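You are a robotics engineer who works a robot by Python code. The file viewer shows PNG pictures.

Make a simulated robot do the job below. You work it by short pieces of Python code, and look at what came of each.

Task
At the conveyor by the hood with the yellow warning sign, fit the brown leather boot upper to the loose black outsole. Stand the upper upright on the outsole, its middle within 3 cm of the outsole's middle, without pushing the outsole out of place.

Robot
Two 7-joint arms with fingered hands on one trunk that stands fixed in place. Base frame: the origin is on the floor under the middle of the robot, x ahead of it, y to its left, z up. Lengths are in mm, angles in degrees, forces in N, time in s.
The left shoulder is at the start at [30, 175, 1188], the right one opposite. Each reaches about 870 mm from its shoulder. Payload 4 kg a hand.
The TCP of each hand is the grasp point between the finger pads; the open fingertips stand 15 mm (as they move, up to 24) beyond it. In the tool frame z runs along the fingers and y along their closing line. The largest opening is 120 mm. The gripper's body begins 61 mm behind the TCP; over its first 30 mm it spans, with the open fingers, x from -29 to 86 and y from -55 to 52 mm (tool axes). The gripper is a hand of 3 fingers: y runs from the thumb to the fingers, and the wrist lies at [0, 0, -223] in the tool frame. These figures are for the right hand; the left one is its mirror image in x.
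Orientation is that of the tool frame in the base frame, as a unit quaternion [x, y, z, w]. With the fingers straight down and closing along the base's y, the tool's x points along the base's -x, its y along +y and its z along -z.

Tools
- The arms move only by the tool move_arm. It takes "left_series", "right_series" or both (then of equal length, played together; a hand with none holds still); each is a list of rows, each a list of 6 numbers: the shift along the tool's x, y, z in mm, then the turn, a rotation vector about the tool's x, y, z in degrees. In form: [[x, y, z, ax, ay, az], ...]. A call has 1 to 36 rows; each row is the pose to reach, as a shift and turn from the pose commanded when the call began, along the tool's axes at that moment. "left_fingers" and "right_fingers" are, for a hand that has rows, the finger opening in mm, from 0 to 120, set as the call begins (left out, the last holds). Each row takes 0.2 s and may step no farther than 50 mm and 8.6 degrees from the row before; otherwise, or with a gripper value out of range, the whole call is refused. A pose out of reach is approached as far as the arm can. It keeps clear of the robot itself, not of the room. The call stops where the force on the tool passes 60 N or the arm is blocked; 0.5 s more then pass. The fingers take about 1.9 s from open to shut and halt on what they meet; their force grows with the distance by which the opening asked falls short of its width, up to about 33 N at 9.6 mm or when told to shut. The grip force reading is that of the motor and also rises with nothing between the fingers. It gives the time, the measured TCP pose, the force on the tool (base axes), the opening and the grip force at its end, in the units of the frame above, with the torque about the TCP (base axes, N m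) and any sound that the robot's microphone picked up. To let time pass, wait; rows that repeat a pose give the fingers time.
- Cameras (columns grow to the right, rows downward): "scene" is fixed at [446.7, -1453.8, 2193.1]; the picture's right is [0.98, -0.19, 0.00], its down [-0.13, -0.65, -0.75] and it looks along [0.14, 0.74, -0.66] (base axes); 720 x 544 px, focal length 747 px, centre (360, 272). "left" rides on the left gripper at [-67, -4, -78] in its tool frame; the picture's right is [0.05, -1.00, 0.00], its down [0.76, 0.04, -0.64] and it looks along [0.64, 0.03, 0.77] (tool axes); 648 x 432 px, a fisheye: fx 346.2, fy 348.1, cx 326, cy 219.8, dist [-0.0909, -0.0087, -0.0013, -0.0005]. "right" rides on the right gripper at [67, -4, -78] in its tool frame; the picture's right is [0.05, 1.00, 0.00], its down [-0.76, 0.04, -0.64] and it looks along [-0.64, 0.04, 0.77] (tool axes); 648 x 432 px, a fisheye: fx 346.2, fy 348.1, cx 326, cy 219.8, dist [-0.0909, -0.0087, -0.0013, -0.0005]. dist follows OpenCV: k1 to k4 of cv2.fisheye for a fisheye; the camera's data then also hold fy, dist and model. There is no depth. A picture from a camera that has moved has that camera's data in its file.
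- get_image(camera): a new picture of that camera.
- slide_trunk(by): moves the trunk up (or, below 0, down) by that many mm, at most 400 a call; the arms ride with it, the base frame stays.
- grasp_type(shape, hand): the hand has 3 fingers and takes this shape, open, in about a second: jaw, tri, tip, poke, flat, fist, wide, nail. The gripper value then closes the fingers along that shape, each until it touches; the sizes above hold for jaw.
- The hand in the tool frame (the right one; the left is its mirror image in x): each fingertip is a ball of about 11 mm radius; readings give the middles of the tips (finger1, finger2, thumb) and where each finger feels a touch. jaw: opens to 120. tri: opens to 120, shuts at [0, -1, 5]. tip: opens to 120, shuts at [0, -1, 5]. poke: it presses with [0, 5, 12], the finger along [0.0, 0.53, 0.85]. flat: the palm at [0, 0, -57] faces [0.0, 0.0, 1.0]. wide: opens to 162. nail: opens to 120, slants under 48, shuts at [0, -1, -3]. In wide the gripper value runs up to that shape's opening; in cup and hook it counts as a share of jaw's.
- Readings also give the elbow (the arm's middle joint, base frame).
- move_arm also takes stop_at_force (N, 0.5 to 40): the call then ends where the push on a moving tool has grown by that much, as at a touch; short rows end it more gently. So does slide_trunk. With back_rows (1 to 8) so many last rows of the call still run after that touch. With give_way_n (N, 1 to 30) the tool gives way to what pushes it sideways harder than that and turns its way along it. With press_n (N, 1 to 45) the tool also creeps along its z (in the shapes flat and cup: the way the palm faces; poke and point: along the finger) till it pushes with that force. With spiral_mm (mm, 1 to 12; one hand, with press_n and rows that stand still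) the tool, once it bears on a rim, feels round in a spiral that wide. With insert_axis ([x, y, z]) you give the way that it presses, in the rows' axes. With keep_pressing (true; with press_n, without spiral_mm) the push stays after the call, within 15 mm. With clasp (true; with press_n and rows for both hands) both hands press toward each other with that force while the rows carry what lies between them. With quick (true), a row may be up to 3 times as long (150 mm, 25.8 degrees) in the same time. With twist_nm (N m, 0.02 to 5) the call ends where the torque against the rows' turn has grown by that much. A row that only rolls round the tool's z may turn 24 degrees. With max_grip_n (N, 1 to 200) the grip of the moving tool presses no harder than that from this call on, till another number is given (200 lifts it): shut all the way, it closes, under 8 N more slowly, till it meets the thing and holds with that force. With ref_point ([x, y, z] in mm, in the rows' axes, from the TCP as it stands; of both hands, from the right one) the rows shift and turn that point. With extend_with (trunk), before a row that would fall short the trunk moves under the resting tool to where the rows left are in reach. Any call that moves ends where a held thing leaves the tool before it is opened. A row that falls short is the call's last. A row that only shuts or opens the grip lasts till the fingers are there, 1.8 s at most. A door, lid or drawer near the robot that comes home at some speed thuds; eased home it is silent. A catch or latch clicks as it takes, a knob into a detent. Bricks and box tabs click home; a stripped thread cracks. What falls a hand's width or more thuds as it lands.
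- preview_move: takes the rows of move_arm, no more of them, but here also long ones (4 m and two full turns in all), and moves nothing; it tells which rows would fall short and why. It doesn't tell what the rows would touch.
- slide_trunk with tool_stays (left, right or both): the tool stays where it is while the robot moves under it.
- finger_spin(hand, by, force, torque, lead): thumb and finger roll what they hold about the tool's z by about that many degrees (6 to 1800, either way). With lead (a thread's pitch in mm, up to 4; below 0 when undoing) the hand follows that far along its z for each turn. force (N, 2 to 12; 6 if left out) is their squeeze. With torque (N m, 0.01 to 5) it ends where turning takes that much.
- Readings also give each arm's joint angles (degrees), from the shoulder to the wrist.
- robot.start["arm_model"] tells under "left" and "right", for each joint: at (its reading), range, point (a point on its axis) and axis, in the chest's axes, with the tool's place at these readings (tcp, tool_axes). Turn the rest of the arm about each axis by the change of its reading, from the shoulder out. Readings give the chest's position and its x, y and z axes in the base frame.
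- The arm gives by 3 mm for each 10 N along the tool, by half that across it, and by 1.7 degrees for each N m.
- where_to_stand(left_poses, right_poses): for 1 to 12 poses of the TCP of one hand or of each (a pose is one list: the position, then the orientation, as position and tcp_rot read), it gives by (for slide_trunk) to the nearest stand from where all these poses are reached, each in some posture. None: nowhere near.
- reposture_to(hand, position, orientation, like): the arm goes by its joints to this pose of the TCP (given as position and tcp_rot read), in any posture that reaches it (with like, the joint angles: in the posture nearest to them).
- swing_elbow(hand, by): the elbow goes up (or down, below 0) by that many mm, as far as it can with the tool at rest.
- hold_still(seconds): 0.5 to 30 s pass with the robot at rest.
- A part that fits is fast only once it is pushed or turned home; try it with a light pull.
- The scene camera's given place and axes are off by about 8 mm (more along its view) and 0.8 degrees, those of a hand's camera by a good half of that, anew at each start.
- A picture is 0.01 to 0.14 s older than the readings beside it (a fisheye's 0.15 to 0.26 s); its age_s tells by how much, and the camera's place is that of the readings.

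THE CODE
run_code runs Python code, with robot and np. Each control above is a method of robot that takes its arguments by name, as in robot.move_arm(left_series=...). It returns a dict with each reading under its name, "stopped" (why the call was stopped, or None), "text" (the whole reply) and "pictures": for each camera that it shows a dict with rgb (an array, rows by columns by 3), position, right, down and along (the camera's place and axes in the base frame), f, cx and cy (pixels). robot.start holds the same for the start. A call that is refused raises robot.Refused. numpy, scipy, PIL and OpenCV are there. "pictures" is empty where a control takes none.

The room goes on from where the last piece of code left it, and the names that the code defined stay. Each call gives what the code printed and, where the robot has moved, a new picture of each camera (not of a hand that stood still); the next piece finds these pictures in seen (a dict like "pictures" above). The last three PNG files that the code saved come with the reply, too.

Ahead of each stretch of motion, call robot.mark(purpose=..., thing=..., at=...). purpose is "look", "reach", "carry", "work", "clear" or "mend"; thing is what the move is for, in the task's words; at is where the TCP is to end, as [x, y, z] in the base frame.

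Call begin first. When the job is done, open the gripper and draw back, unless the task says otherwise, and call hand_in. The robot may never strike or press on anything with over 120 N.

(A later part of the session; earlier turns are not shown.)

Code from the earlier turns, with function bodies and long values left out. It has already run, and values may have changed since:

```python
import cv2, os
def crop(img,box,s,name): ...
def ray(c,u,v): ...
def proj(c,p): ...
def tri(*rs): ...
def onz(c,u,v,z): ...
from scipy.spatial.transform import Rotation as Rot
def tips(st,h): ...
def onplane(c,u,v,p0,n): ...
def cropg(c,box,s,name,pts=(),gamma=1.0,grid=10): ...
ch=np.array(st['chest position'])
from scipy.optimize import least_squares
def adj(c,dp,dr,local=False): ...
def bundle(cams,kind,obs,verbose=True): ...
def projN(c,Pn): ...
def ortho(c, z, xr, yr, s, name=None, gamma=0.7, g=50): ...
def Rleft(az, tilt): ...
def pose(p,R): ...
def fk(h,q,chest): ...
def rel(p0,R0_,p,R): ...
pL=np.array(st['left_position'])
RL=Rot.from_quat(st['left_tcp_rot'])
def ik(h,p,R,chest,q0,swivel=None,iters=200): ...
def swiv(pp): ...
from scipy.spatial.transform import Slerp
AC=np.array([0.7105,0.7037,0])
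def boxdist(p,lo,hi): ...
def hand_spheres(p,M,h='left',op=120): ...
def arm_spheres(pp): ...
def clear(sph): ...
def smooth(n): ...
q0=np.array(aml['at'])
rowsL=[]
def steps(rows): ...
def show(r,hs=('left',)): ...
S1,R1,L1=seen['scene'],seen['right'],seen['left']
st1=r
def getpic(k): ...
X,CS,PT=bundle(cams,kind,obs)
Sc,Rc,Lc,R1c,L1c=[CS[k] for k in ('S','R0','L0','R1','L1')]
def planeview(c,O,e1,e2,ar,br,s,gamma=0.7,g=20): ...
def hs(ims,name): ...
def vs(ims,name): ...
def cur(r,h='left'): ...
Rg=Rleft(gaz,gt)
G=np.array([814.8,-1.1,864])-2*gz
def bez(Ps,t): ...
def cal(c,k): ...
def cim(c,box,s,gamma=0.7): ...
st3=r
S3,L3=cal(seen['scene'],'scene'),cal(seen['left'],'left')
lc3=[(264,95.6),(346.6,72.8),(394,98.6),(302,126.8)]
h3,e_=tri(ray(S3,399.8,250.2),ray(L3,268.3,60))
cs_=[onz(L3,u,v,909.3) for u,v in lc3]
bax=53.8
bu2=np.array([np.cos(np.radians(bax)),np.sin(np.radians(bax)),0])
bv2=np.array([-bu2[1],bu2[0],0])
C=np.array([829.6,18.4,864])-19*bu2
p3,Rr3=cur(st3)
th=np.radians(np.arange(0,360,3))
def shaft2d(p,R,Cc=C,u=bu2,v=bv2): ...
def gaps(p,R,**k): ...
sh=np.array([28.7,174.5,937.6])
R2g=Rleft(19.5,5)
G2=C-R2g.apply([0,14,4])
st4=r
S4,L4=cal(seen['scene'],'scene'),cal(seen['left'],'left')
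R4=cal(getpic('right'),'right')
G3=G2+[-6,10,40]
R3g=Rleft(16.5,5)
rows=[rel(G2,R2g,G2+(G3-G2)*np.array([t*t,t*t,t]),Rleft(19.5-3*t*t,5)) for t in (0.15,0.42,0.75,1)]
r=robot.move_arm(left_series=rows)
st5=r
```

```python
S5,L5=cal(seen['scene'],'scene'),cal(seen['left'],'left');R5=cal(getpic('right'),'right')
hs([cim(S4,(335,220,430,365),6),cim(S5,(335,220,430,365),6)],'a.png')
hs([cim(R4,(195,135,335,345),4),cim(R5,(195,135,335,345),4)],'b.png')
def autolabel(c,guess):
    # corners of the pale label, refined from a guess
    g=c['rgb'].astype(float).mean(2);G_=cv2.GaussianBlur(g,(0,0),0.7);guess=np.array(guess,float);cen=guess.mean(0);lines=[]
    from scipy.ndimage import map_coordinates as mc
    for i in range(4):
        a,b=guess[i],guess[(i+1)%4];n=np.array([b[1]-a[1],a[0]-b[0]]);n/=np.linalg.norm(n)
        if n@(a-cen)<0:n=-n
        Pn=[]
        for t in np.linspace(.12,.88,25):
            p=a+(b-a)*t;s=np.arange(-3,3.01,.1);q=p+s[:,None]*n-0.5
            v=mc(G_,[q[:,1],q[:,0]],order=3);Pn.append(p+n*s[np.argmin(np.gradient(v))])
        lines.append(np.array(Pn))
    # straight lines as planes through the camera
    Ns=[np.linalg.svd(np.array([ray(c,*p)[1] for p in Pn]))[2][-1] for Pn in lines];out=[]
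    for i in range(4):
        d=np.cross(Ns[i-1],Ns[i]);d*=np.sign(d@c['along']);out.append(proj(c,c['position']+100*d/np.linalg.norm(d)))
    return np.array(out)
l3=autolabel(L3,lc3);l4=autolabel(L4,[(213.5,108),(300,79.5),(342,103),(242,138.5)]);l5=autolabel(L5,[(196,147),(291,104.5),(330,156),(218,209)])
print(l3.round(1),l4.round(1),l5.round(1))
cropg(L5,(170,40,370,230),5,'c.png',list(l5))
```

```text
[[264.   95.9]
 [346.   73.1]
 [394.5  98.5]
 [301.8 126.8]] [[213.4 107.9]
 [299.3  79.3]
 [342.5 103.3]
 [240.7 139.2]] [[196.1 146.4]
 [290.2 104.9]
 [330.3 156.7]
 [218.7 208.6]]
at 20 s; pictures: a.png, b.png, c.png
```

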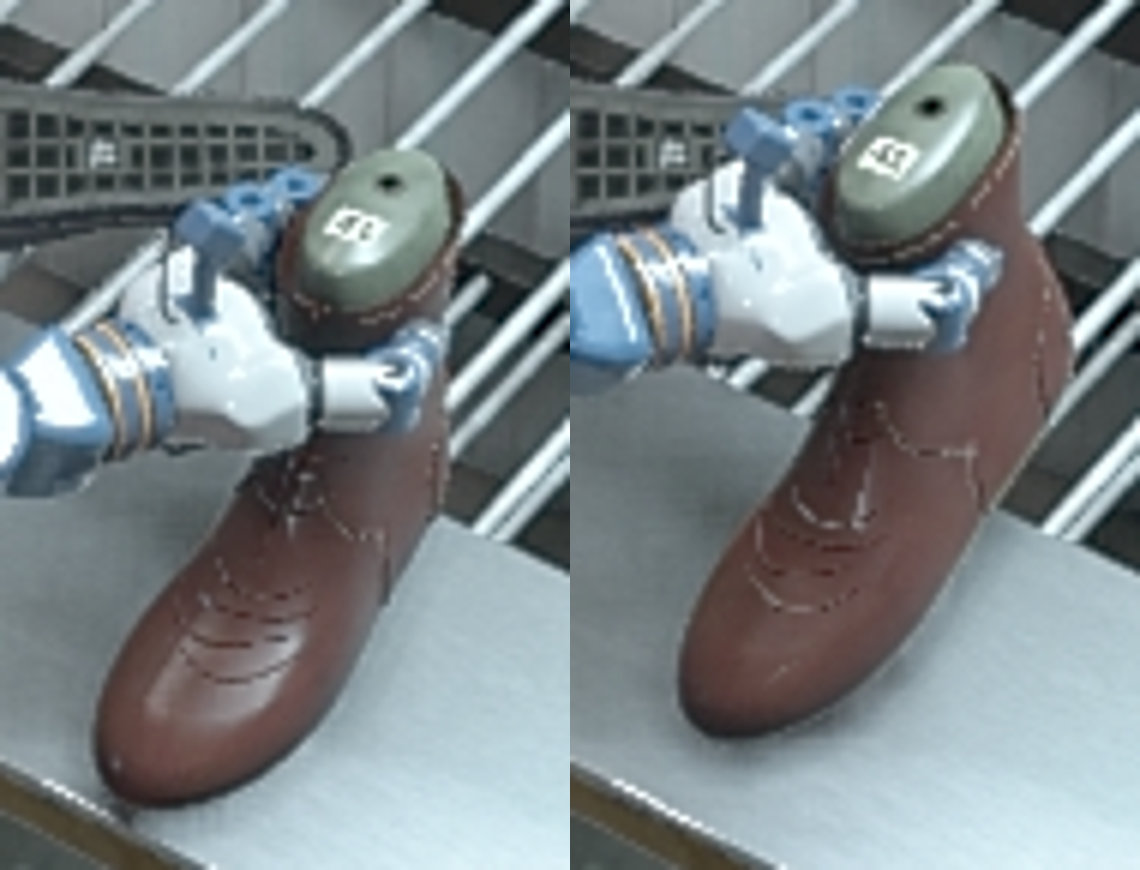

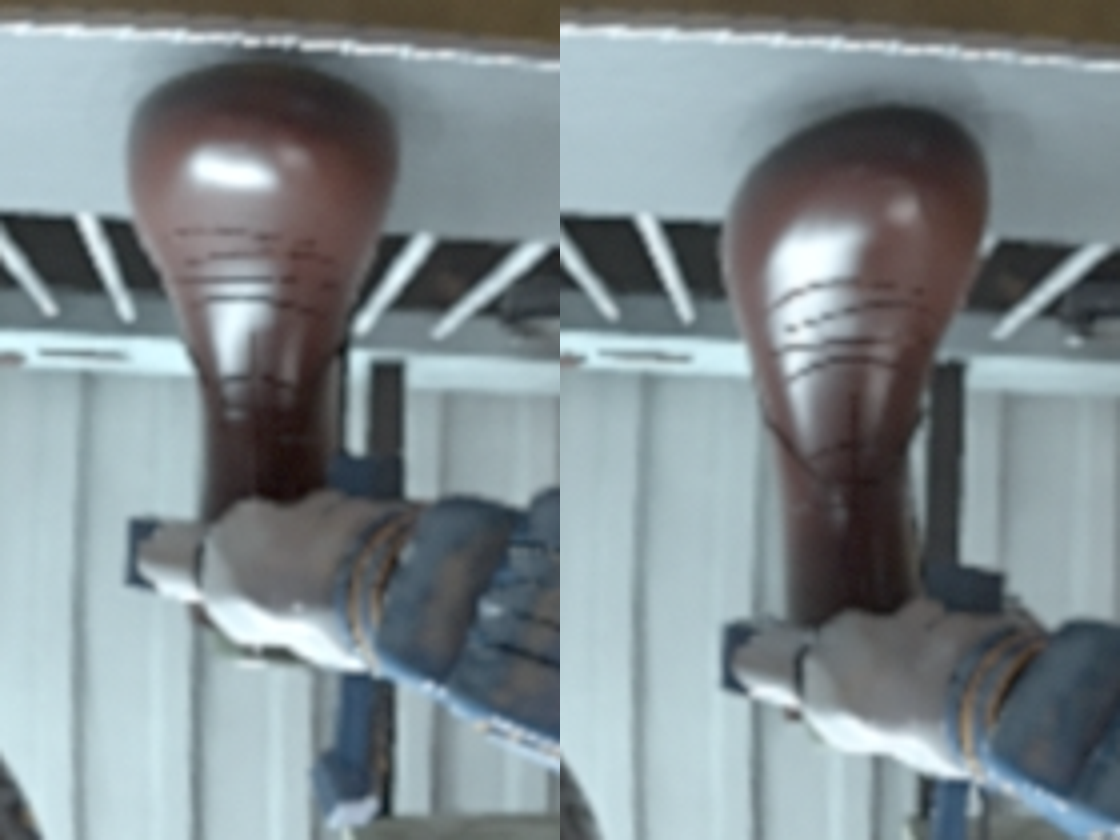

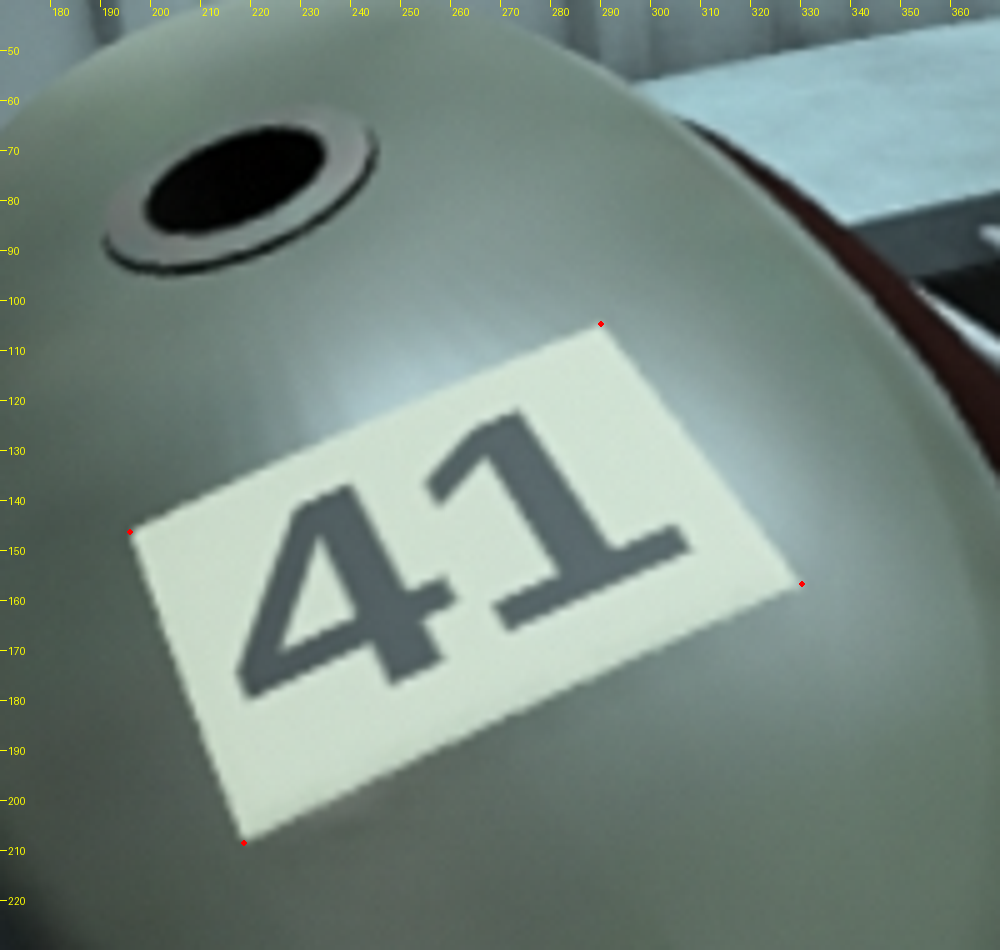

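```python
ZL=718.2
Rb3=Rot.from_euler('z',53.8,degrees=True);Ob3=np.array([829.9,19.5,ZL])
def onzf(c,u,v,z): o,d=ray(c,u,v);return o+d*(z-o[2])/d[2]
LAB=np.array([Rb3.inv().apply(onzf(L3,u,v,909.1)-Ob3) for u,v in l3]);print(LAB.round(2))
HOLE=Rb3.inv().apply(onzf(L3,268.3,60,909.4)-Ob3);print(HOLE)
Rb0=Rot.from_euler('z',53,degrees=True);Ob0=np.array([826.2,14.1,ZL])
SEAMB=Rb0.inv().apply(PT['seambot']-Ob0);print(SEAMB)
# outline of the sole (u,v)
half=[(-231,0),(-227,14),(-215,28),(-195,39),(-165,45),(-130,43),(-90,36),(-50,33),(-10,32),(15,29),(33,19),(42,0)]
SOLE=np.array([(u,v,0) for u,v in half]+[(u,-v,0) for u,v in half[-2:0:-1]],float)
def bootpose(c,lab,hole,extra=(),x0=None):
    def res(x):
        R=Rot.from_rotvec(x[3:]);r=[(proj(c,x[:3]+R.apply(p))-uv)/0.3 for p,uv in zip(LAB,lab)]
        r.append((proj(c,x[:3]+R.apply(HOLE))-hole)/0.6)
        for cc,p,uv,sg in extra: r.append((proj(cc,x[:3]+R.apply(p))-uv)/sg)
        return np.concatenate(r)
    if x0 is None: x0=np.concatenate([Ob3,Rb3.as_rotvec()])
    s=least_squares(res,x0);return s.x[:3],Rot.from_rotvec(s.x[3:]),s.cost
def tell(O,R,r=None):
    u=R.apply([1,0,0]);v=R.apply([0,1,0]);zz=R.apply([0,0,1]);Pn=O+R.apply(SOLE)
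    print('O',O.round(1),'yaw %.1f heel-up %.1f left-up %.1f tilt %.1f toward %.0f'%(np.degrees(np.arctan2(u[1],u[0])),np.degrees(np.arcsin(u[2])),np.degrees(np.arcsin(v[2])),np.degrees(np.arccos(zz[2])),np.degrees(np.arctan2(zz[1],zz[0]))),'lowest',Pn[Pn[:,2].argmin()].round(1),'mid',(O+R.apply([-94.5,0,0])).round(1))
    if r is not None:
        p,Rh=cur(r);print('  TCP in boot',R.inv().apply(p-O).round(1),'tool z in boot',R.inv().apply(Rh.apply([0,0,1])).round(3),'tool y in boot',R.inv().apply(Rh.apply([0,1,0])).round(3))
O4,Rb4,c_=bootpose(L4,l4,(228,70.5));tell(O4,Rb4,st4);print(c_)
O5,Rb5,c_=bootpose(L5,l5,(217,76));tell(O5,Rb5,st5);print(c_)
cropg(S5,(335,220,430,365),7,'a.png',list(O5+Rb5.apply(np.vstack([SOLE,HOLE,SEAMB]))))
cropg(R5,(195,135,335,345),4,'b.png',list(O5+Rb5.apply(np.vstack([SOLE,HOLE,SEAMB]))))
cropg(S4,(335,220,430,365),7,'c.png',list(O4+Rb4.apply(np.vstack([SOLE,HOLE,SEAMB]))))
p4,Rh4=cur(st4);p5,Rh5=cur(st5)
print('in-hand turn',np.degrees(((Rh5.inv()*Rb5)*(Rh4.inv()*Rb4).inv()).as_rotvec()))
```

```text
[[-24.3   11.26 190.9 ]
 [-24.11 -11.03 190.9 ]
 [-42.45 -11.15 190.9 ]
 [-42.53  11.17 190.9 ]]
[-2.32559256e-01  1.74454196e-01  1.91200000e+02]
[-123.27663398   -0.29599399   66.00221546]
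O [830.4  17.9 717.6] yaw 52.0 heel-up -0.2 left-up -0.3 tilt 0.3 toward 101 lowest [835.7  55.6 717.4] mid [772.2 -56.7 718. ]
  TCP in boot [-30.   -9.8 146.6] tool z in boot [ 0.845 -0.529 -0.082] tool y in boot [0.531 0.847 0.005]
1.5160031253566884
O [859.9  35.8 765.3] yaw 44.2 heel-up 11.4 left-up -6.5 tilt 13.2 toward -166 lowest [ 691.  -109.1  718.7] mid [793.5 -28.7 746.5]
  TCP in boot [-31.5 -10.9 147.2] tool z in boot [ 0.847 -0.43  -0.313] tool y in boot [0.455 0.89  0.01 ]
0.4815779136954795
in-hand turn [  4.96268724 -13.5578277    0.69001153]
at 20 s; pictures: a.png, b.png, c.png
```

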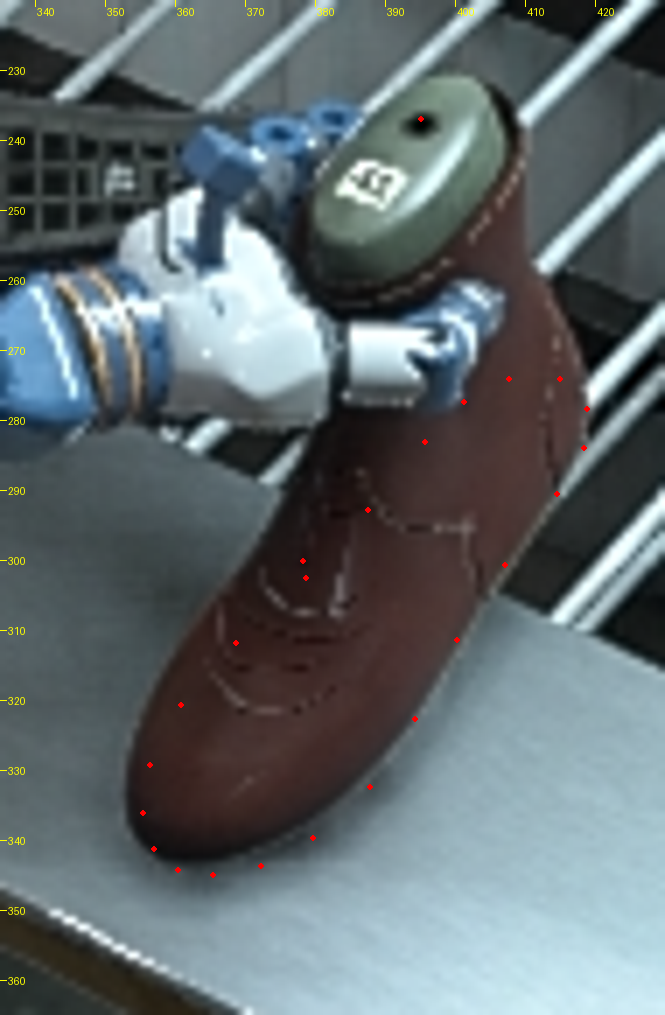

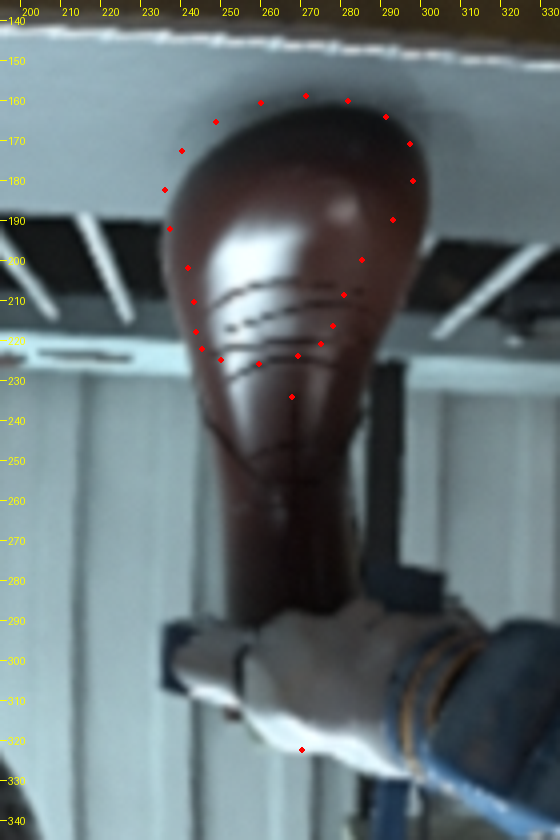

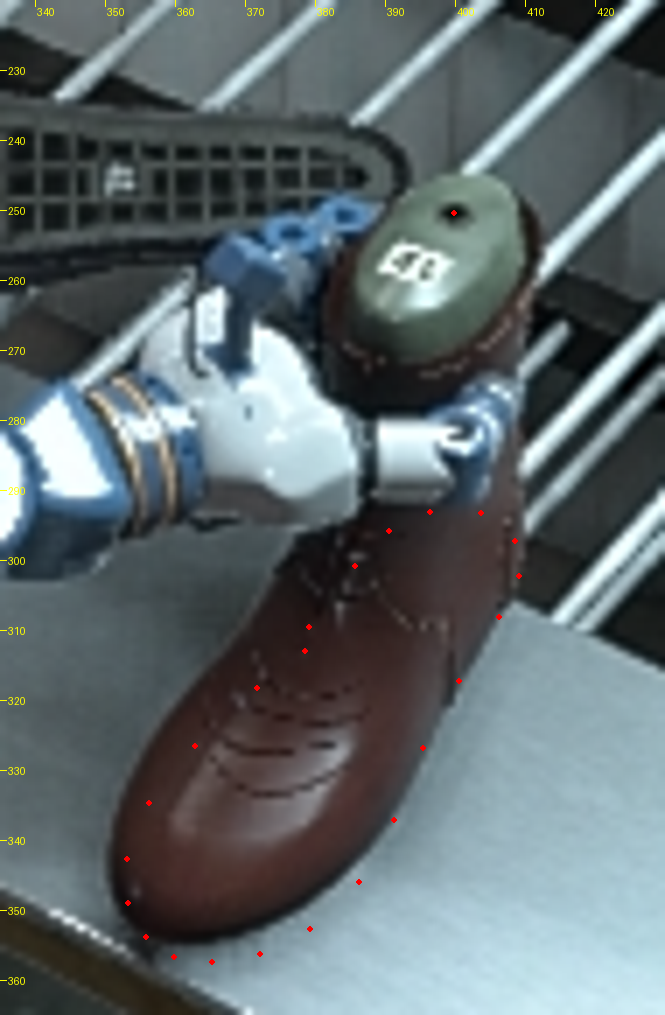

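```python
ch5=np.array(st5['chest position']);q5=np.array(st5['left_joint angles']);print('swivel',swiv(fk('left',q5,ch5)[2]))
G4=np.array([785,140,915.]);az4,t4=-22,18
path=[]
for t in smooth(10):
    p=G3+(G4-G3)*np.array([t,t,min(1,t*3)]);path.append((p,Rleft(16.5+(az4-16.5)*t,5+(t4-5)*min(1,t*1.3))))
rows=[rel(G3,R3g,p,R) for p,R in path];print(steps(rows))
HB_R=Rh5.inv()*Rb5;HB_p=Rh5.inv().apply(O5-p5)
fin=[(np.array([785.4,259,900]),Rleft(-36.4,18)),(np.array([785.4,259,876]),Rleft(-36.4,18))]
for p,R in path+fin:
    out=[]
    for sw in (-45,-20,10):
        q,e=ik('left',p,R,ch5,np.array([0,60,-30,60,0,-40,90.]),sw);_,M,pp,_=fk('left',q,ch5)
        out.append((clear(hand_spheres(p,M)),clear(arm_spheres(pp)),q[4:].round().astype(int).tolist()))
    Pn=p+R.apply(HB_p)+(R*HB_R).apply(SOLE)
    print(p.round(),'low',Pn[:,2].min().round(),out)
print(robot.preview_move(left_series=rows+[rel(G3,R3g,p,R) for p,R in fin])['text'])
```

```text
swivel -34.03081060750283
(np.float64(17.9), np.float64(5.2))
[811.   8. 906.] low 724.0 [([90, 414], [211, 363], [98, -20, 44]), ([90, 414], [204, 323], [77, -31, 43]), ([90, 414], [196, 267], [57, -44, 34])]
[809.  20. 909.] low 731.0 [([77, 389], [196, 363], [77, -15, 64]), ([77, 389], [187, 317], [66, -27, 53]), ([77, 389], [178, 252], [52, -40, 39])]
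[806.  35. 913.] low 739.0 [([63, 358], [176, 357], [41, -13, 98]), ([63, 358], [167, 308], [50, -23, 67]), ([63, 358], [157, 236], [45, -36, 44])]
[803.  52. 915.] low 747.0 [([52, 325], [153, 330], [4, -16, 132]), ([52, 325], [144, 296], [28, -20, 86]), ([52, 325], [134, 219], [36, -30, 51])]
[799.  69. 915.] low 753.0 [([46, 292], [130, 298], [-18, -22, 151]), ([46, 292], [121, 279], [3, -20, 108]), ([46, 292], [112, 204], [24, -24, 60])]
[796.  87. 915.] low 760.0 [([43, 260], [107, 268], [-31, -29, 161]), ([43, 260], [97, 252], [-21, -22, 128]), ([43, 260], [89, 188], [6, -19, 74])]
[792. 104. 915.] low 766.0 [([41, 232], [85, 240], [-40, -36, 166]), ([41, 232], [75, 226], [-39, -26, 143]), ([41, 232], [68, 166], [-18, -16, 96])]
[789. 118. 915.] low 767.0 [([40, 208], [69, 215], [-43, -42, 167]), ([40, 208], [60, 202], [-48, -31, 149]), ([40, 208], [53, 146], [-42, -17, 116])]
[787. 131. 915.] low 767.0 [([40, 189], [59, 196], [-45, -47, 167]), ([40, 189], [51, 182], [-54, -35, 152]), ([40, 189], [41, 130], [-58, -20, 130])]
[785. 140. 915.] low 767.0 [([40, 176], [53, 182], [-47, -51, 167]), ([40, 176], [45, 168], [-58, -39, 153]), ([40, 176], [33, 118], [-67, -23, 137])]
[785. 259. 900.] low 752.0 [([55, 113], [41, 67], [-58, -70, 172]), ([55, 113], [24, 45], [-79, -61, 168]), ([55, 113], [11, 12], [-108, -49, 169])]
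[785. 259. 876.] low 728.0 [([79, 113], [57, 68], [-57, -69, 170]), ([79, 113], [35, 46], [-78, -60, 165]), ([79, 113], [22, 11], [-106, -49, 166])]
every row is in reach
left fingertips at the last pose, as now bent (base frame): [[827.0, 302.0, 888.0], [816.0, 303.0, 859.0], [767.0, 234.0, 876.0]]
at 20 s; pictures: scene
```

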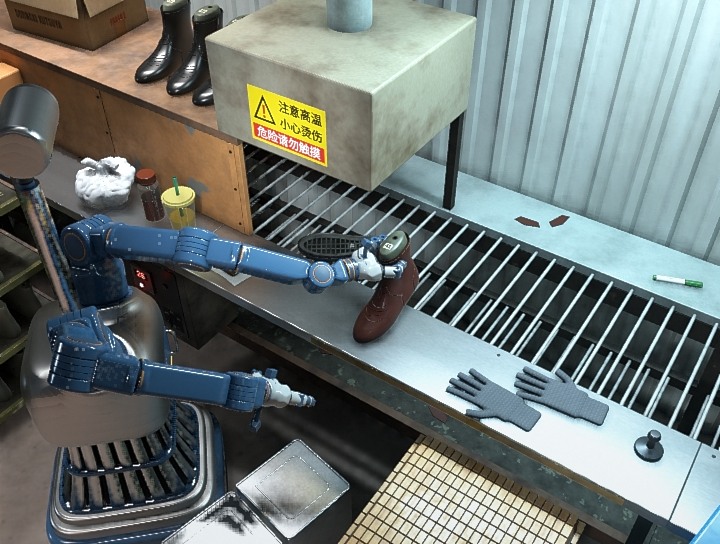

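```python
S1c=cal(S1,'scene');p1,Rh1=cur(st1)
cb,e_=tri(ray(S1c,200+495/6,120+785/6),ray(R1c,200+835/3.6,130+860/3.6));print(cb,e_,Rh1.inv().apply(cb-p1))
n_=Rh1.apply([0,1,0])
for uv in ((828,898),(795,852),(875,868),(905,850)):
    print(Rh1.inv().apply(onplane(R1c,200+uv[0]/3.6,130+uv[1]/3.6,cb,n_)-p1).round())
```

```text
[518.9 -11.5 980.3] [0.5, 0.5] [-76.42271182  -5.44426617 -97.14437237]
[-91.  -5. -99.]
[-78.  -5. -81.]
[ -75.   -5. -114.]
[ -65.   -5. -124.]
at 20 s; pictures: none, as the robot has not moved
```

```python
G4=np.array([785,140,907.])
path=[]
for t in smooth(10):
    zz=G3[2]+(G4[2]-G3[2])*t+9*np.sin(np.pi*t**0.55)
    p=G3+(G4-G3)*t;p[2]=zz;path.append((p,Rleft(16.5+(az4-16.5)*t,5+(t4-5)*min(1,t*1.3))))
rows=[rel(G3,R3g,p,R) for p,R in path];print(steps(rows),[round(p[2]) for p,R in path]);R4g=path[-1][1]
robot.mark(purpose='carry',thing='brown leather boot upper',at=[785,140,907])
r=robot.move_arm(left_series=rows);show(r);print(r.get('left_touch'));st6=r
```

```text
(np.float64(17.9), np.float64(5.2)) [910, 913, 914, 914, 913, 912, 910, 909, 908, 907]
stopped None clock 23.2
left [784.1, 140.1, 908.0] az -21.8 tilt 17.8 roll -0.3 F [0.4, 0.2, -8.2] T [0.01, -0.14, 0.01] open 66.0 grip 33.1
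  q [15.9, 51.9, 23.2, 72.5, -54.6, -7.5, 101.3] elbow [303.7, 295.3, 1085.1] tips [[-14.8, 57.7, 5.1], [15.1, 51.0, 6.5], [0.0, -31.3, 2.2]]
chest [0.8, -0.2, 937.3]
[[-16.3, 51.1, 6.0], [13.8, 43.1, 6.2], [1.9, -23.2, 1.0]]
at 23 s; pictures: scene, left
```

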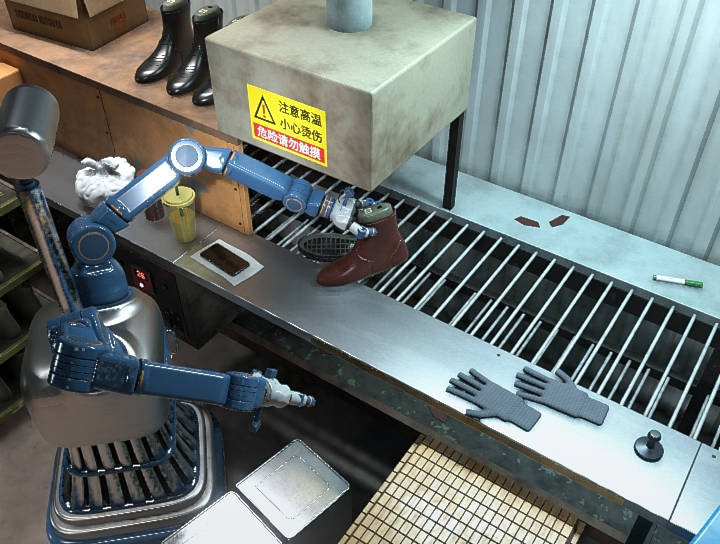

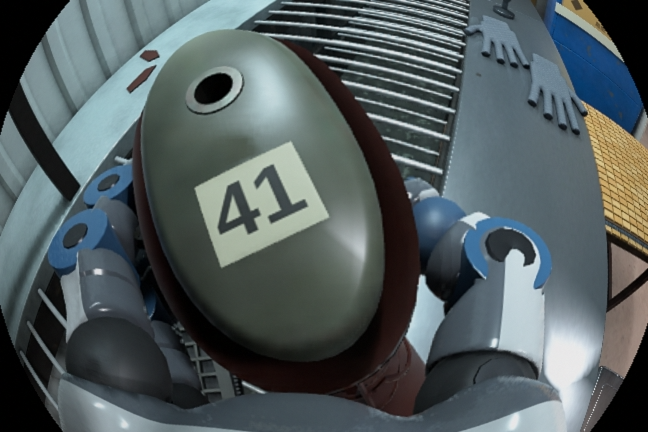

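```python
S6,L6=cal(seen['scene'],'scene'),cal(seen['left'],'left');R6=cal(getpic('right'),'right')
l6=autolabel(L6,[(194,187),(291,141),(329,218),(221,268)]);print(l6.round(1))
O6,Rb6,c_=bootpose(L6,l6,(213.5,88.5));tell(O6,Rb6,st6);print(c_)
p6,Rh6=cur(st6);ch6=np.array(st6['chest position']);q6=np.array(st6['left_joint angles'])
_,M,pp,_=fk('left',q6,ch6);print('swivel',swiv(pp),clear(hand_spheres(p6,M)),clear(arm_spheres(pp)))
print('in-hand turn',np.degrees(((Rh6.inv()*Rb6)*(Rh4.inv()*Rb4).inv()).as_rotvec()))
for nm,pt in (('collar front',(-75,0,174)),('last front',(-64,0,188)),('shaft front',(-73,0,150))): print(nm,Rh6.inv().apply(O6+Rb6.apply(pt)-p6).round(1))
cropg(S6,(290,175,430,300),7,'a.png',list(O6+Rb6.apply(np.vstack([SOLE,HOLE,SEAMB]))))
cropg(R6,(270,160,520,380),4,'b.png',list(O6+Rb6.apply(np.vstack([SOLE,HOLE,SEAMB]))),gamma=0.7)
cropg(L6,(170,50,370,280),4,'c.png',list(l6)+[(213.5,88.5)])
```

```text
[[194.3 187.6]
 [291.2 141. ]
 [329.9 217.1]
 [221.3 268. ]]
O [1528.8   83.2  588.1] yaw 158.3 heel-up 52.7 left-up -2.4 tilt 127.2 toward 163 lowest [1658.8   31.3  404.4] mid [1582.    62.   512.9]
  TCP in boot [ 686.4 -196.8  387.5] tool z in boot [-0.821 -0.041 -0.57 ] tool y in boot [-0.004  0.998 -0.066]
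249273.60650794816
swivel 38.210665945950204 [48, 176] [33, 63]
in-hand turn [   5.8974177  -134.74754846   41.49082459]
collar front [270.5 213.4 738.5]
last front [275.6 212.4 721.5]
shaft front [249.7 214.9 750.6]
at 23 s; pictures: a.png, b.png, c.png
```

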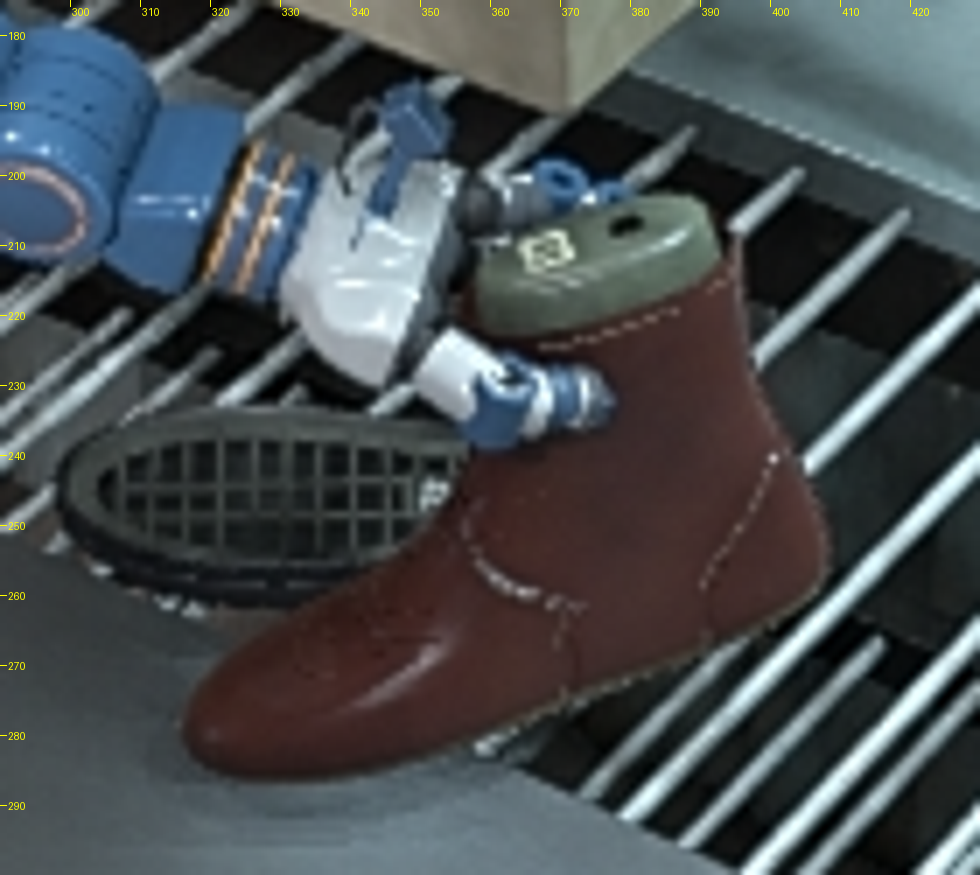

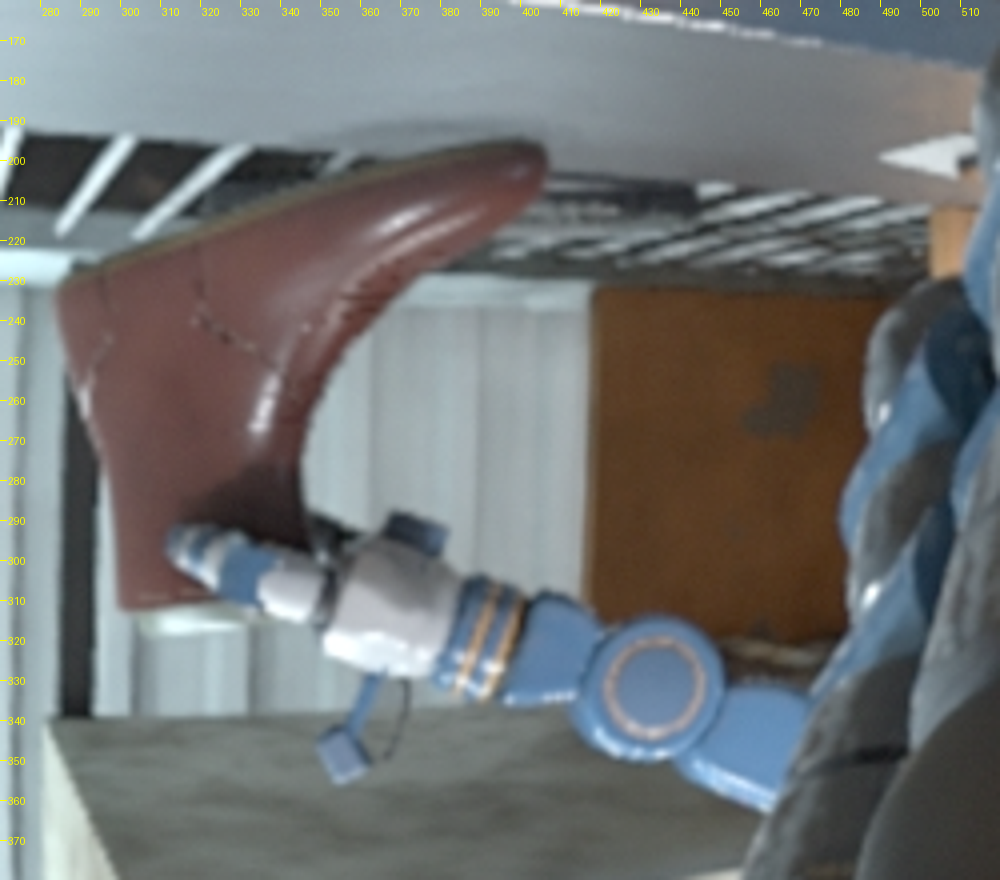

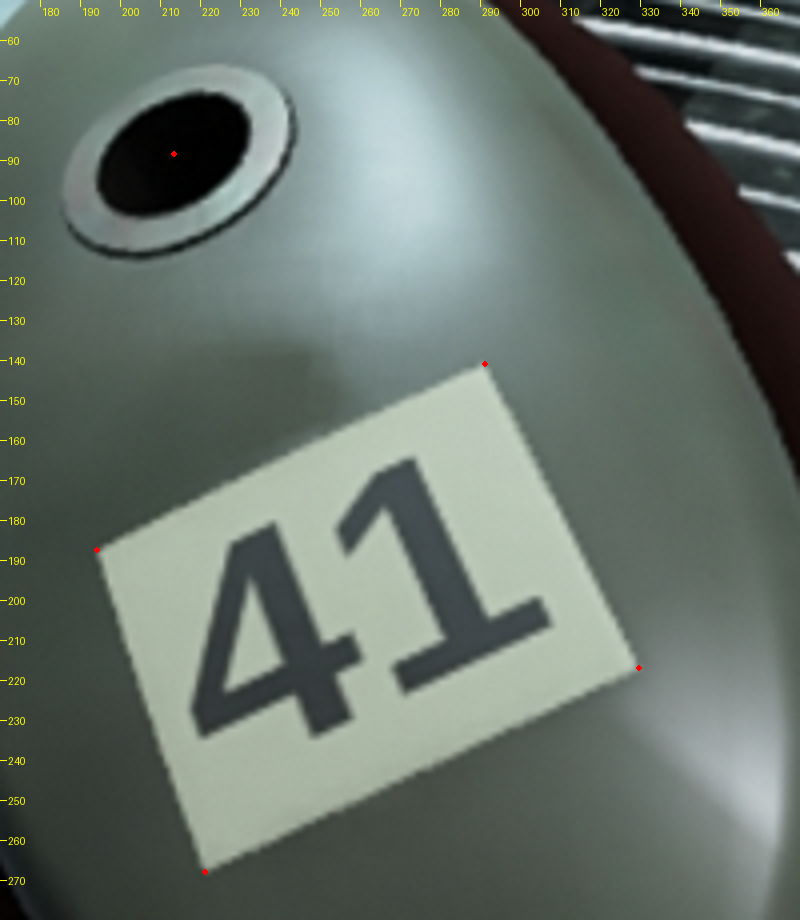

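```python
x0=np.concatenate([p6+Rh6.apply(HB_p),(Rh6*HB_R).as_rotvec()])
O6,Rb6,c_=bootpose(L6,l6,(213.5,88.5),x0=x0);tell(O6,Rb6,st6);print(c_)
print('in-hand turn',np.degrees(((Rh6.inv()*Rb6)*(Rh4.inv()*Rb4).inv()).as_rotvec()))
for nm,pt in (('collar front',(-75,0,174)),('last front',(-64,0,188)),('shaft front',(-73,0,150))): print(nm,Rh6.inv().apply(O6+Rb6.apply(pt)-p6).round(1))
print('TCP - COM(-63,0,75)',(O6+Rb6.apply([-63,0,75])-p6).round(1))
cropg(S6,(290,175,430,300),7,'a.png',list(O6+Rb6.apply(np.vstack([SOLE,HOLE,SEAMB]))))
cropg(R6,(270,160,520,380),4,'b.png',list(O6+Rb6.apply(np.vstack([SOLE,HOLE,SEAMB]))),gamma=0.7)
```

```text
O [844.9 138.7 767.1] yaw 2.7 heel-up 12.0 left-up -5.9 tilt 13.4 toward 156 lowest [622.8 142.3 718.5] mid [752.6 134.4 747.4]
  TCP in boot [-30.1 -11.6 150.1] tool z in boot [ 0.784 -0.342 -0.518] tool y in boot [0.403 0.915 0.006]
0.6297895118638918
in-hand turn [  7.99452217 -26.49085319   2.53453682]
collar front [  3.2  -7.3 -51.6]
last front [-13.9  -2.8 -50.2]
shaft front [ 22.8  -6.6 -37.5]
TCP - COM(-63,0,75) [-16.6   2.9 -81.1]
at 23 s; pictures: a.png, b.png
```

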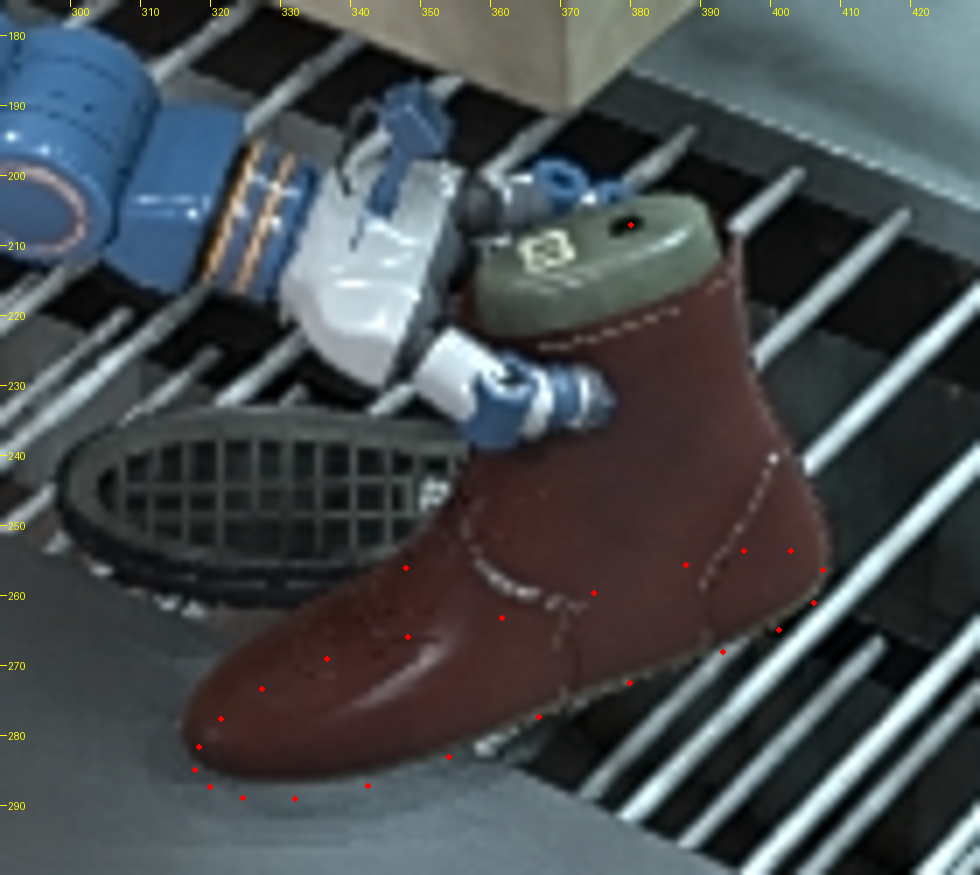

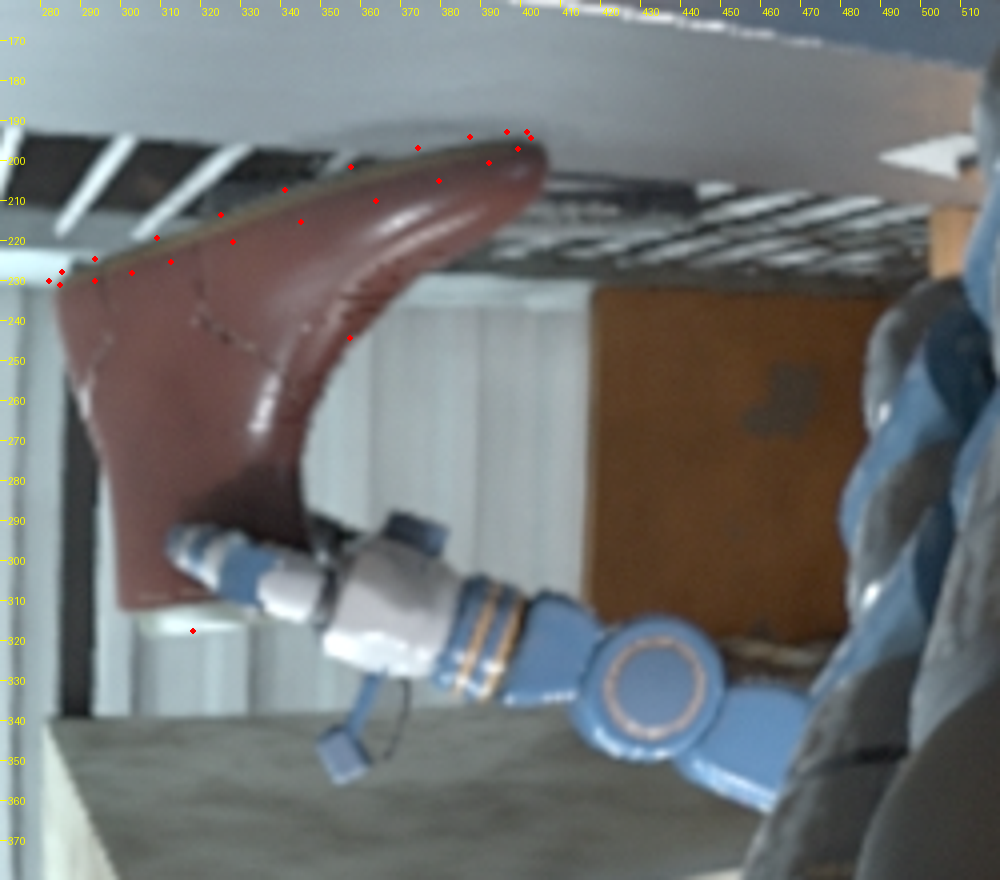

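```python
def jac(q,chest):
    t,M,pp,ax=fk('left',q,chest);return t,M,pp,np.vstack([np.cross(ax,t-pp).T/1000,ax.T])
def follow(q,path_,chest,W=np.ones(7),lam=0.01,sub=6):
    q=np.array(q,float);out=[];t0,M0,_,_=fk('left',q,chest);p0=t0;R0_=Rot.from_matrix(M0)
    for p,R in path_:
        sl=Slerp([0,1],Rot.concatenate([R0_,R]))
        for k in range(1,sub+1):
            pt=p0+(p-p0)*k/sub;Rt=sl(k/sub)
            for _ in range(2):
                t,M,pp,J=jac(q,chest);e=np.concatenate([(pt-t)/1000,(Rt*Rot.from_matrix(M).inv()).as_rotvec()])
                Wi=np.diag(1/W);q+=np.degrees(Wi@J.T@np.linalg.solve(J@Wi@J.T+lam**2*np.eye(6),e))
        p0,R0_=p,R;out.append(q.copy())
    return out
qs=follow(q5,path,ch5);print(qs[-1].round(),q6,swiv(fk('left',qs[-1],ch5)[2]))
path1=[(pL+RL.apply(x[:3]),RL*Rot.from_rotvec(np.radians(x[3:]))) for x in np.array(rowsL)]
qs=follow(q0,path1,ch);print(qs[-1].round(),st1['left_joint angles'],swiv(fk('left',qs[-1],ch)[2]))
for uv in ((170,267),(220,243),(260,222)): 
    p=onz(L1c,*uv,718.2);print('ledge inner edge',p,(p@AC).round(1))
print('rod near edge',[onz(L1c,*uv,z) for uv in ((252,223),) for z in (700,)])
```

```text
[ 16.  53.  24.  72. -56.  -7. 102.] [ 15.9  51.9  23.2  72.5 -54.6  -7.5 101.3] 38.71961168346408
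[-70.  67. -53. 113.  51. -41.  91.] [-70.7, 68.4, -54.9, 113.3, 51.2, -39.7, 92.8] -31.453308600082
ledge inner edge [669.5 188.3 718.2] 608.2
ledge inner edge [708.5 145.8 718.2] 606.0
ledge inner edge [741.5 113.8 718.2] 606.9
rod near edge [array([753.5, 131. , 700. ])]
at 23 s; pictures: none, as the robot has not moved
```

```python
def Rz(a): return Rot.from_euler('z',a,degrees=True)
CUP=np.array([251,425.])
def report(q,path_,chest,op=70):
    qs=follow(q,path_,chest)
    for (p,R),qq in zip(path_,qs):
        t,M,pp,_=fk('left',qq,chest);sp=arm_spheres(pp)
        cup=min(np.hypot(max(0,np.linalg.norm(c[:2]-CUP)-50),max(0,c[2]-950))-rr for c,rr in sp)
        print(p.round(),'sw %.0f'%swiv(pp),qq.round().astype(int),'hand',clear(hand_spheres(p,M,op=op)),'arm',clear(sp),'cup %.0f'%cup)
    return qs[-1]
psi=-9.;dl=-23.8;azs=psi+dl;Rs=Rleft(azs,18)
Tb=np.array([-222,18,0.]);Kp=np.array([-27,-13,148.3])
Of=np.array([769,77,ZL]);Tw=Of+Rz(psi).apply(Tb);yv=Rs.apply([0,1,0])
def arc(theta): return Tw+Rot.from_rotvec(-yv*np.radians(theta)).apply(Rz(psi).apply(Kp-Tb))-Rs.apply([0,0,4])
print('check dir',Rot.from_rotvec(-yv*np.radians(13.4)).apply([0,0,1]),arc(13.4),arc(0),'COM c',(Of+Rz(psi).apply([-63,0,0]))@AC)
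A=arc(13.4)+[0,0,4]
pathS=[]
for t in (0.1,0.3,0.55,0.8,0.95):
    p=G4+(A-G4)*t;p[2]+=7*np.sin(np.pi*t**0.7);pathS.append((p,Rleft(az4+(azs-az4)*min(1,t/0.95),18)))
for th_ in (13.2,11,8,5,2.5,0.8,0): pathS.append((arc(th_),Rs))
qa=report(q6,pathS,ch6)
Rn=Rleft(psi+3,18);Gn=Of+Rz(psi).apply([-28,0,129])
pathN=[(arc(0)+(Gn-arc(0))*t,Rleft(azs+(psi+3-azs)*t,18)) for t in (.25,.5,.75,1)]
print('regrasp');qb=report(qa,pathN,ch6,120)
Oo=np.array([818.3,264.7,728.5]);Gp=Oo+Rz(-9.3).apply([-28,0,129])
print('carry');qc=report(qb,[(Gn+[0,0,35],Rn),((Gn+Gp)/2+[0,0,30],Rn),(Gp+[0,0,25],Rn),(Gp,Rn)],ch6)
print('back');qd=report(qc,[(Gp+Rn.apply([0,0,-40]),Rn),(Gp+[-100,0,20],Rleft(psi+3,10)),(Gp+[-180,-70,30],Rleft(psi+3,10))],ch6,120)
```

```text
check dir [-0.19479955  0.12553974  0.97277588] [703.84317367  91.87780866 907.94567182] [737.10106138  70.44456262 867.73606798] COM c 563.2842131245258
[777. 135. 912.] sw 40 [ 17  52  26  74 -57  -7 101] hand [44, 173] arm [33, 60] cup 96
[761. 126. 915.] sw 41 [ 19  50  28  78 -58  -7 101] hand [40, 167] arm [34, 60] cup 98
[740. 114. 916.] sw 42 [ 21  48  29  83 -60  -9 101] hand [39, 160] arm [39, 62] cup 101
[720. 102. 914.] sw 42 [ 22  46  31  88 -61 -10 101] hand [42, 155] arm [45, 64] cup 104
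[708.  94. 912.] sw 42 [ 23  45  32  90 -62 -11 101] hand [46, 152] arm [49, 66] cup 105
[704.  92. 907.] sw 40 [ 22  45  29  91 -59 -13  99] hand [52, 153] arm [53, 70] cup 110
[710.  88. 901.] sw 41 [ 21  46  29  90 -59 -13  99] hand [57, 159] arm [52, 69] cup 106
[718.  83. 893.] sw 41 [ 20  48  28  88 -59 -13  99] hand [65, 167] arm [51, 69] cup 101
[726.  78. 884.] sw 41 [ 19  50  28  86 -59 -13  98] hand [73, 175] arm [50, 69] cup 96
[732.  74. 876.] sw 41 [ 19  52  28  84 -59 -13  98] hand [81, 181] arm [51, 70] cup 92
[735.  72. 870.] sw 42 [ 18  53  27  83 -59 -13  98] hand [86, 185] arm [52, 71] cup 90
[737.  70. 868.] sw 42 [ 18  54  27  83 -59 -13  98] hand [89, 187] arm [52, 72] cup 88
regrasp
[738.  73. 863.] sw 29 [  7  51  11  86 -36 -21  88] hand [95, 199] arm [74, 108] cup 133
[739.  76. 857.] sw 21 [ -2  50   1  88 -19 -26  82] hand [100, 214] arm [96, 139] cup 164
[740.  79. 852.] sw 15 [ -9  51  -7  89  -5 -29  78] hand [106, 231] arm [118, 169] cup 189
[741.  81. 847.] sw 10 [-15  53 -13  89   9 -32  74] hand [112, 251] arm [137, 195] cup 211
carry
[741.  81. 882.] sw 9 [-17  50 -14  89  11 -28  72] hand [78, 251] arm [128, 200] cup 221
[766. 175. 882.] sw 16 [ -2  48  -6  83  -7 -23  79] hand [73, 175] arm [66, 119] cup 164
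[791. 269. 882.] sw 27 [ 16  51  10  71 -28 -13  86] hand [73, 119] arm [24, 39] cup 94
[791. 269. 858.] sw 27 [ 17  53   9  71 -28 -16  86] hand [98, 119] arm [29, 36] cup 84
back
[753. 273. 870.] sw 25 [ 17  46   7  83 -26 -21  84] hand [85, 89] arm [31, 40] cup 108
[691. 269. 878.] sw 23 [ 20  39   6 102 -24 -41  81] hand [88, 54] arm [54, 46] cup 105
[611. 199. 888.] sw 23 [ 13  31   6 124 -11 -53  72] hand [90, 127] arm [112, 126] cup 122
at 23 s; pictures: none, as the robot has not moved
```

```python
rows=[rel(G4,R4g,p,R) for p,R in pathS];print(steps(rows))
G5=arc(0)
robot.mark(purpose='mend',thing='brown leather boot upper',at=[float(v) for v in G5.round()])
r=robot.move_arm(left_series=rows);show(r);print(r.get('left_touch'));st7=r
```

```text
(np.float64(23.7), np.float64(2.8))
stopped None clock 26.1
left [735.6, 70.6, 869.9] az -32.4 tilt 18.6 roll -0.2 F [0.1, -2.2, -4.5] T [0.04, 0.29, 0.17] open 63.8 grip 32.5
  q [16.7, 52.5, 25.4, 83.0, -59.2, -13.1, 99.6] elbow [304.2, 300.0, 1083.5] tips [[-13.0, 55.1, 4.9], [16.6, 50.0, 5.8], [0.3, -32.3, 3.0]]
chest [1.5, 1.0, 938.5]
[[-13.8, 47.1, 7.0], [14.8, 41.6, 6.8], [1.1, -23.8, 2.6]]
at 26 s; pictures: scene, left
```

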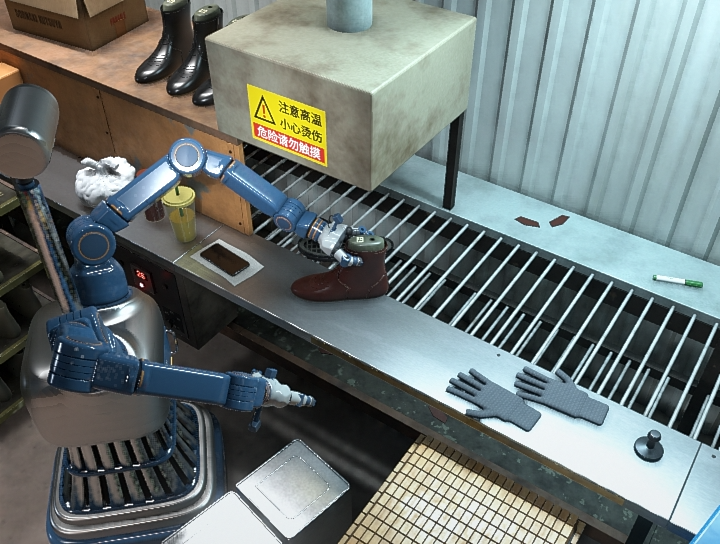

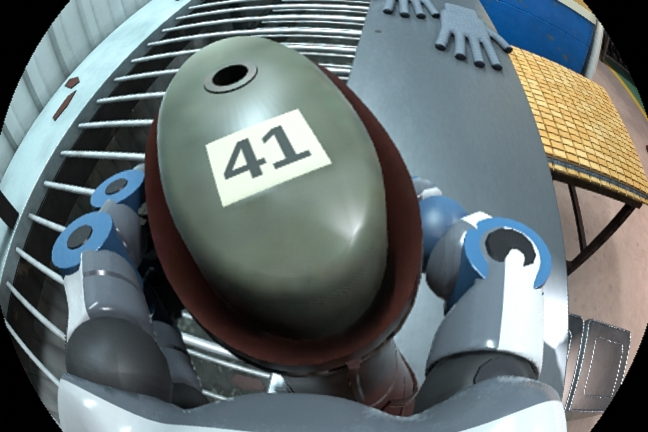

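```python
S7,L7=cal(seen['scene'],'scene'),cal(seen['left'],'left');R7=cal(getpic('right'),'right')
l7=autolabel(L7,[(205,144.5),(299,108),(332,163),(222,207)]);print(l7.round(1))
O7,Rb7,c_=bootpose(L7,l7,(229.5,75.5),x0=np.concatenate([Of,Rz(psi).as_rotvec()]));tell(O7,Rb7,st7);print(c_)
cropg(S7,(275,200,415,320),7,'a.png',list(O7+Rb7.apply(np.vstack([SOLE,HOLE,SEAMB]))))
cropg(R7,(290,160,500,350),5,'b.png',list(O7+Rb7.apply(np.vstack([SOLE,HOLE,SEAMB]))),gamma=0.7)
cropg(L7,(170,50,370,230),4,'c.png',list(l7)+[(229.5,75.5)])
```

```text
[[205.5 144.9]
 [298.1 108.8]
 [332.1 163.1]
 [222.9 207.3]]
O [769.2  70.6 718.7] yaw -9.5 heel-up 0.1 left-up -1.1 tilt 1.1 toward 87 lowest [613.9 142.2 717.5] mid [676.   86.2 718.5]
  TCP in boot [-32.8  -8.3 151.1] tool z in boot [ 0.872 -0.363 -0.327] tool y in boot [0.388 0.922 0.012]
1.2449638248134305
at 26 s; pictures: a.png, b.png, c.png
```

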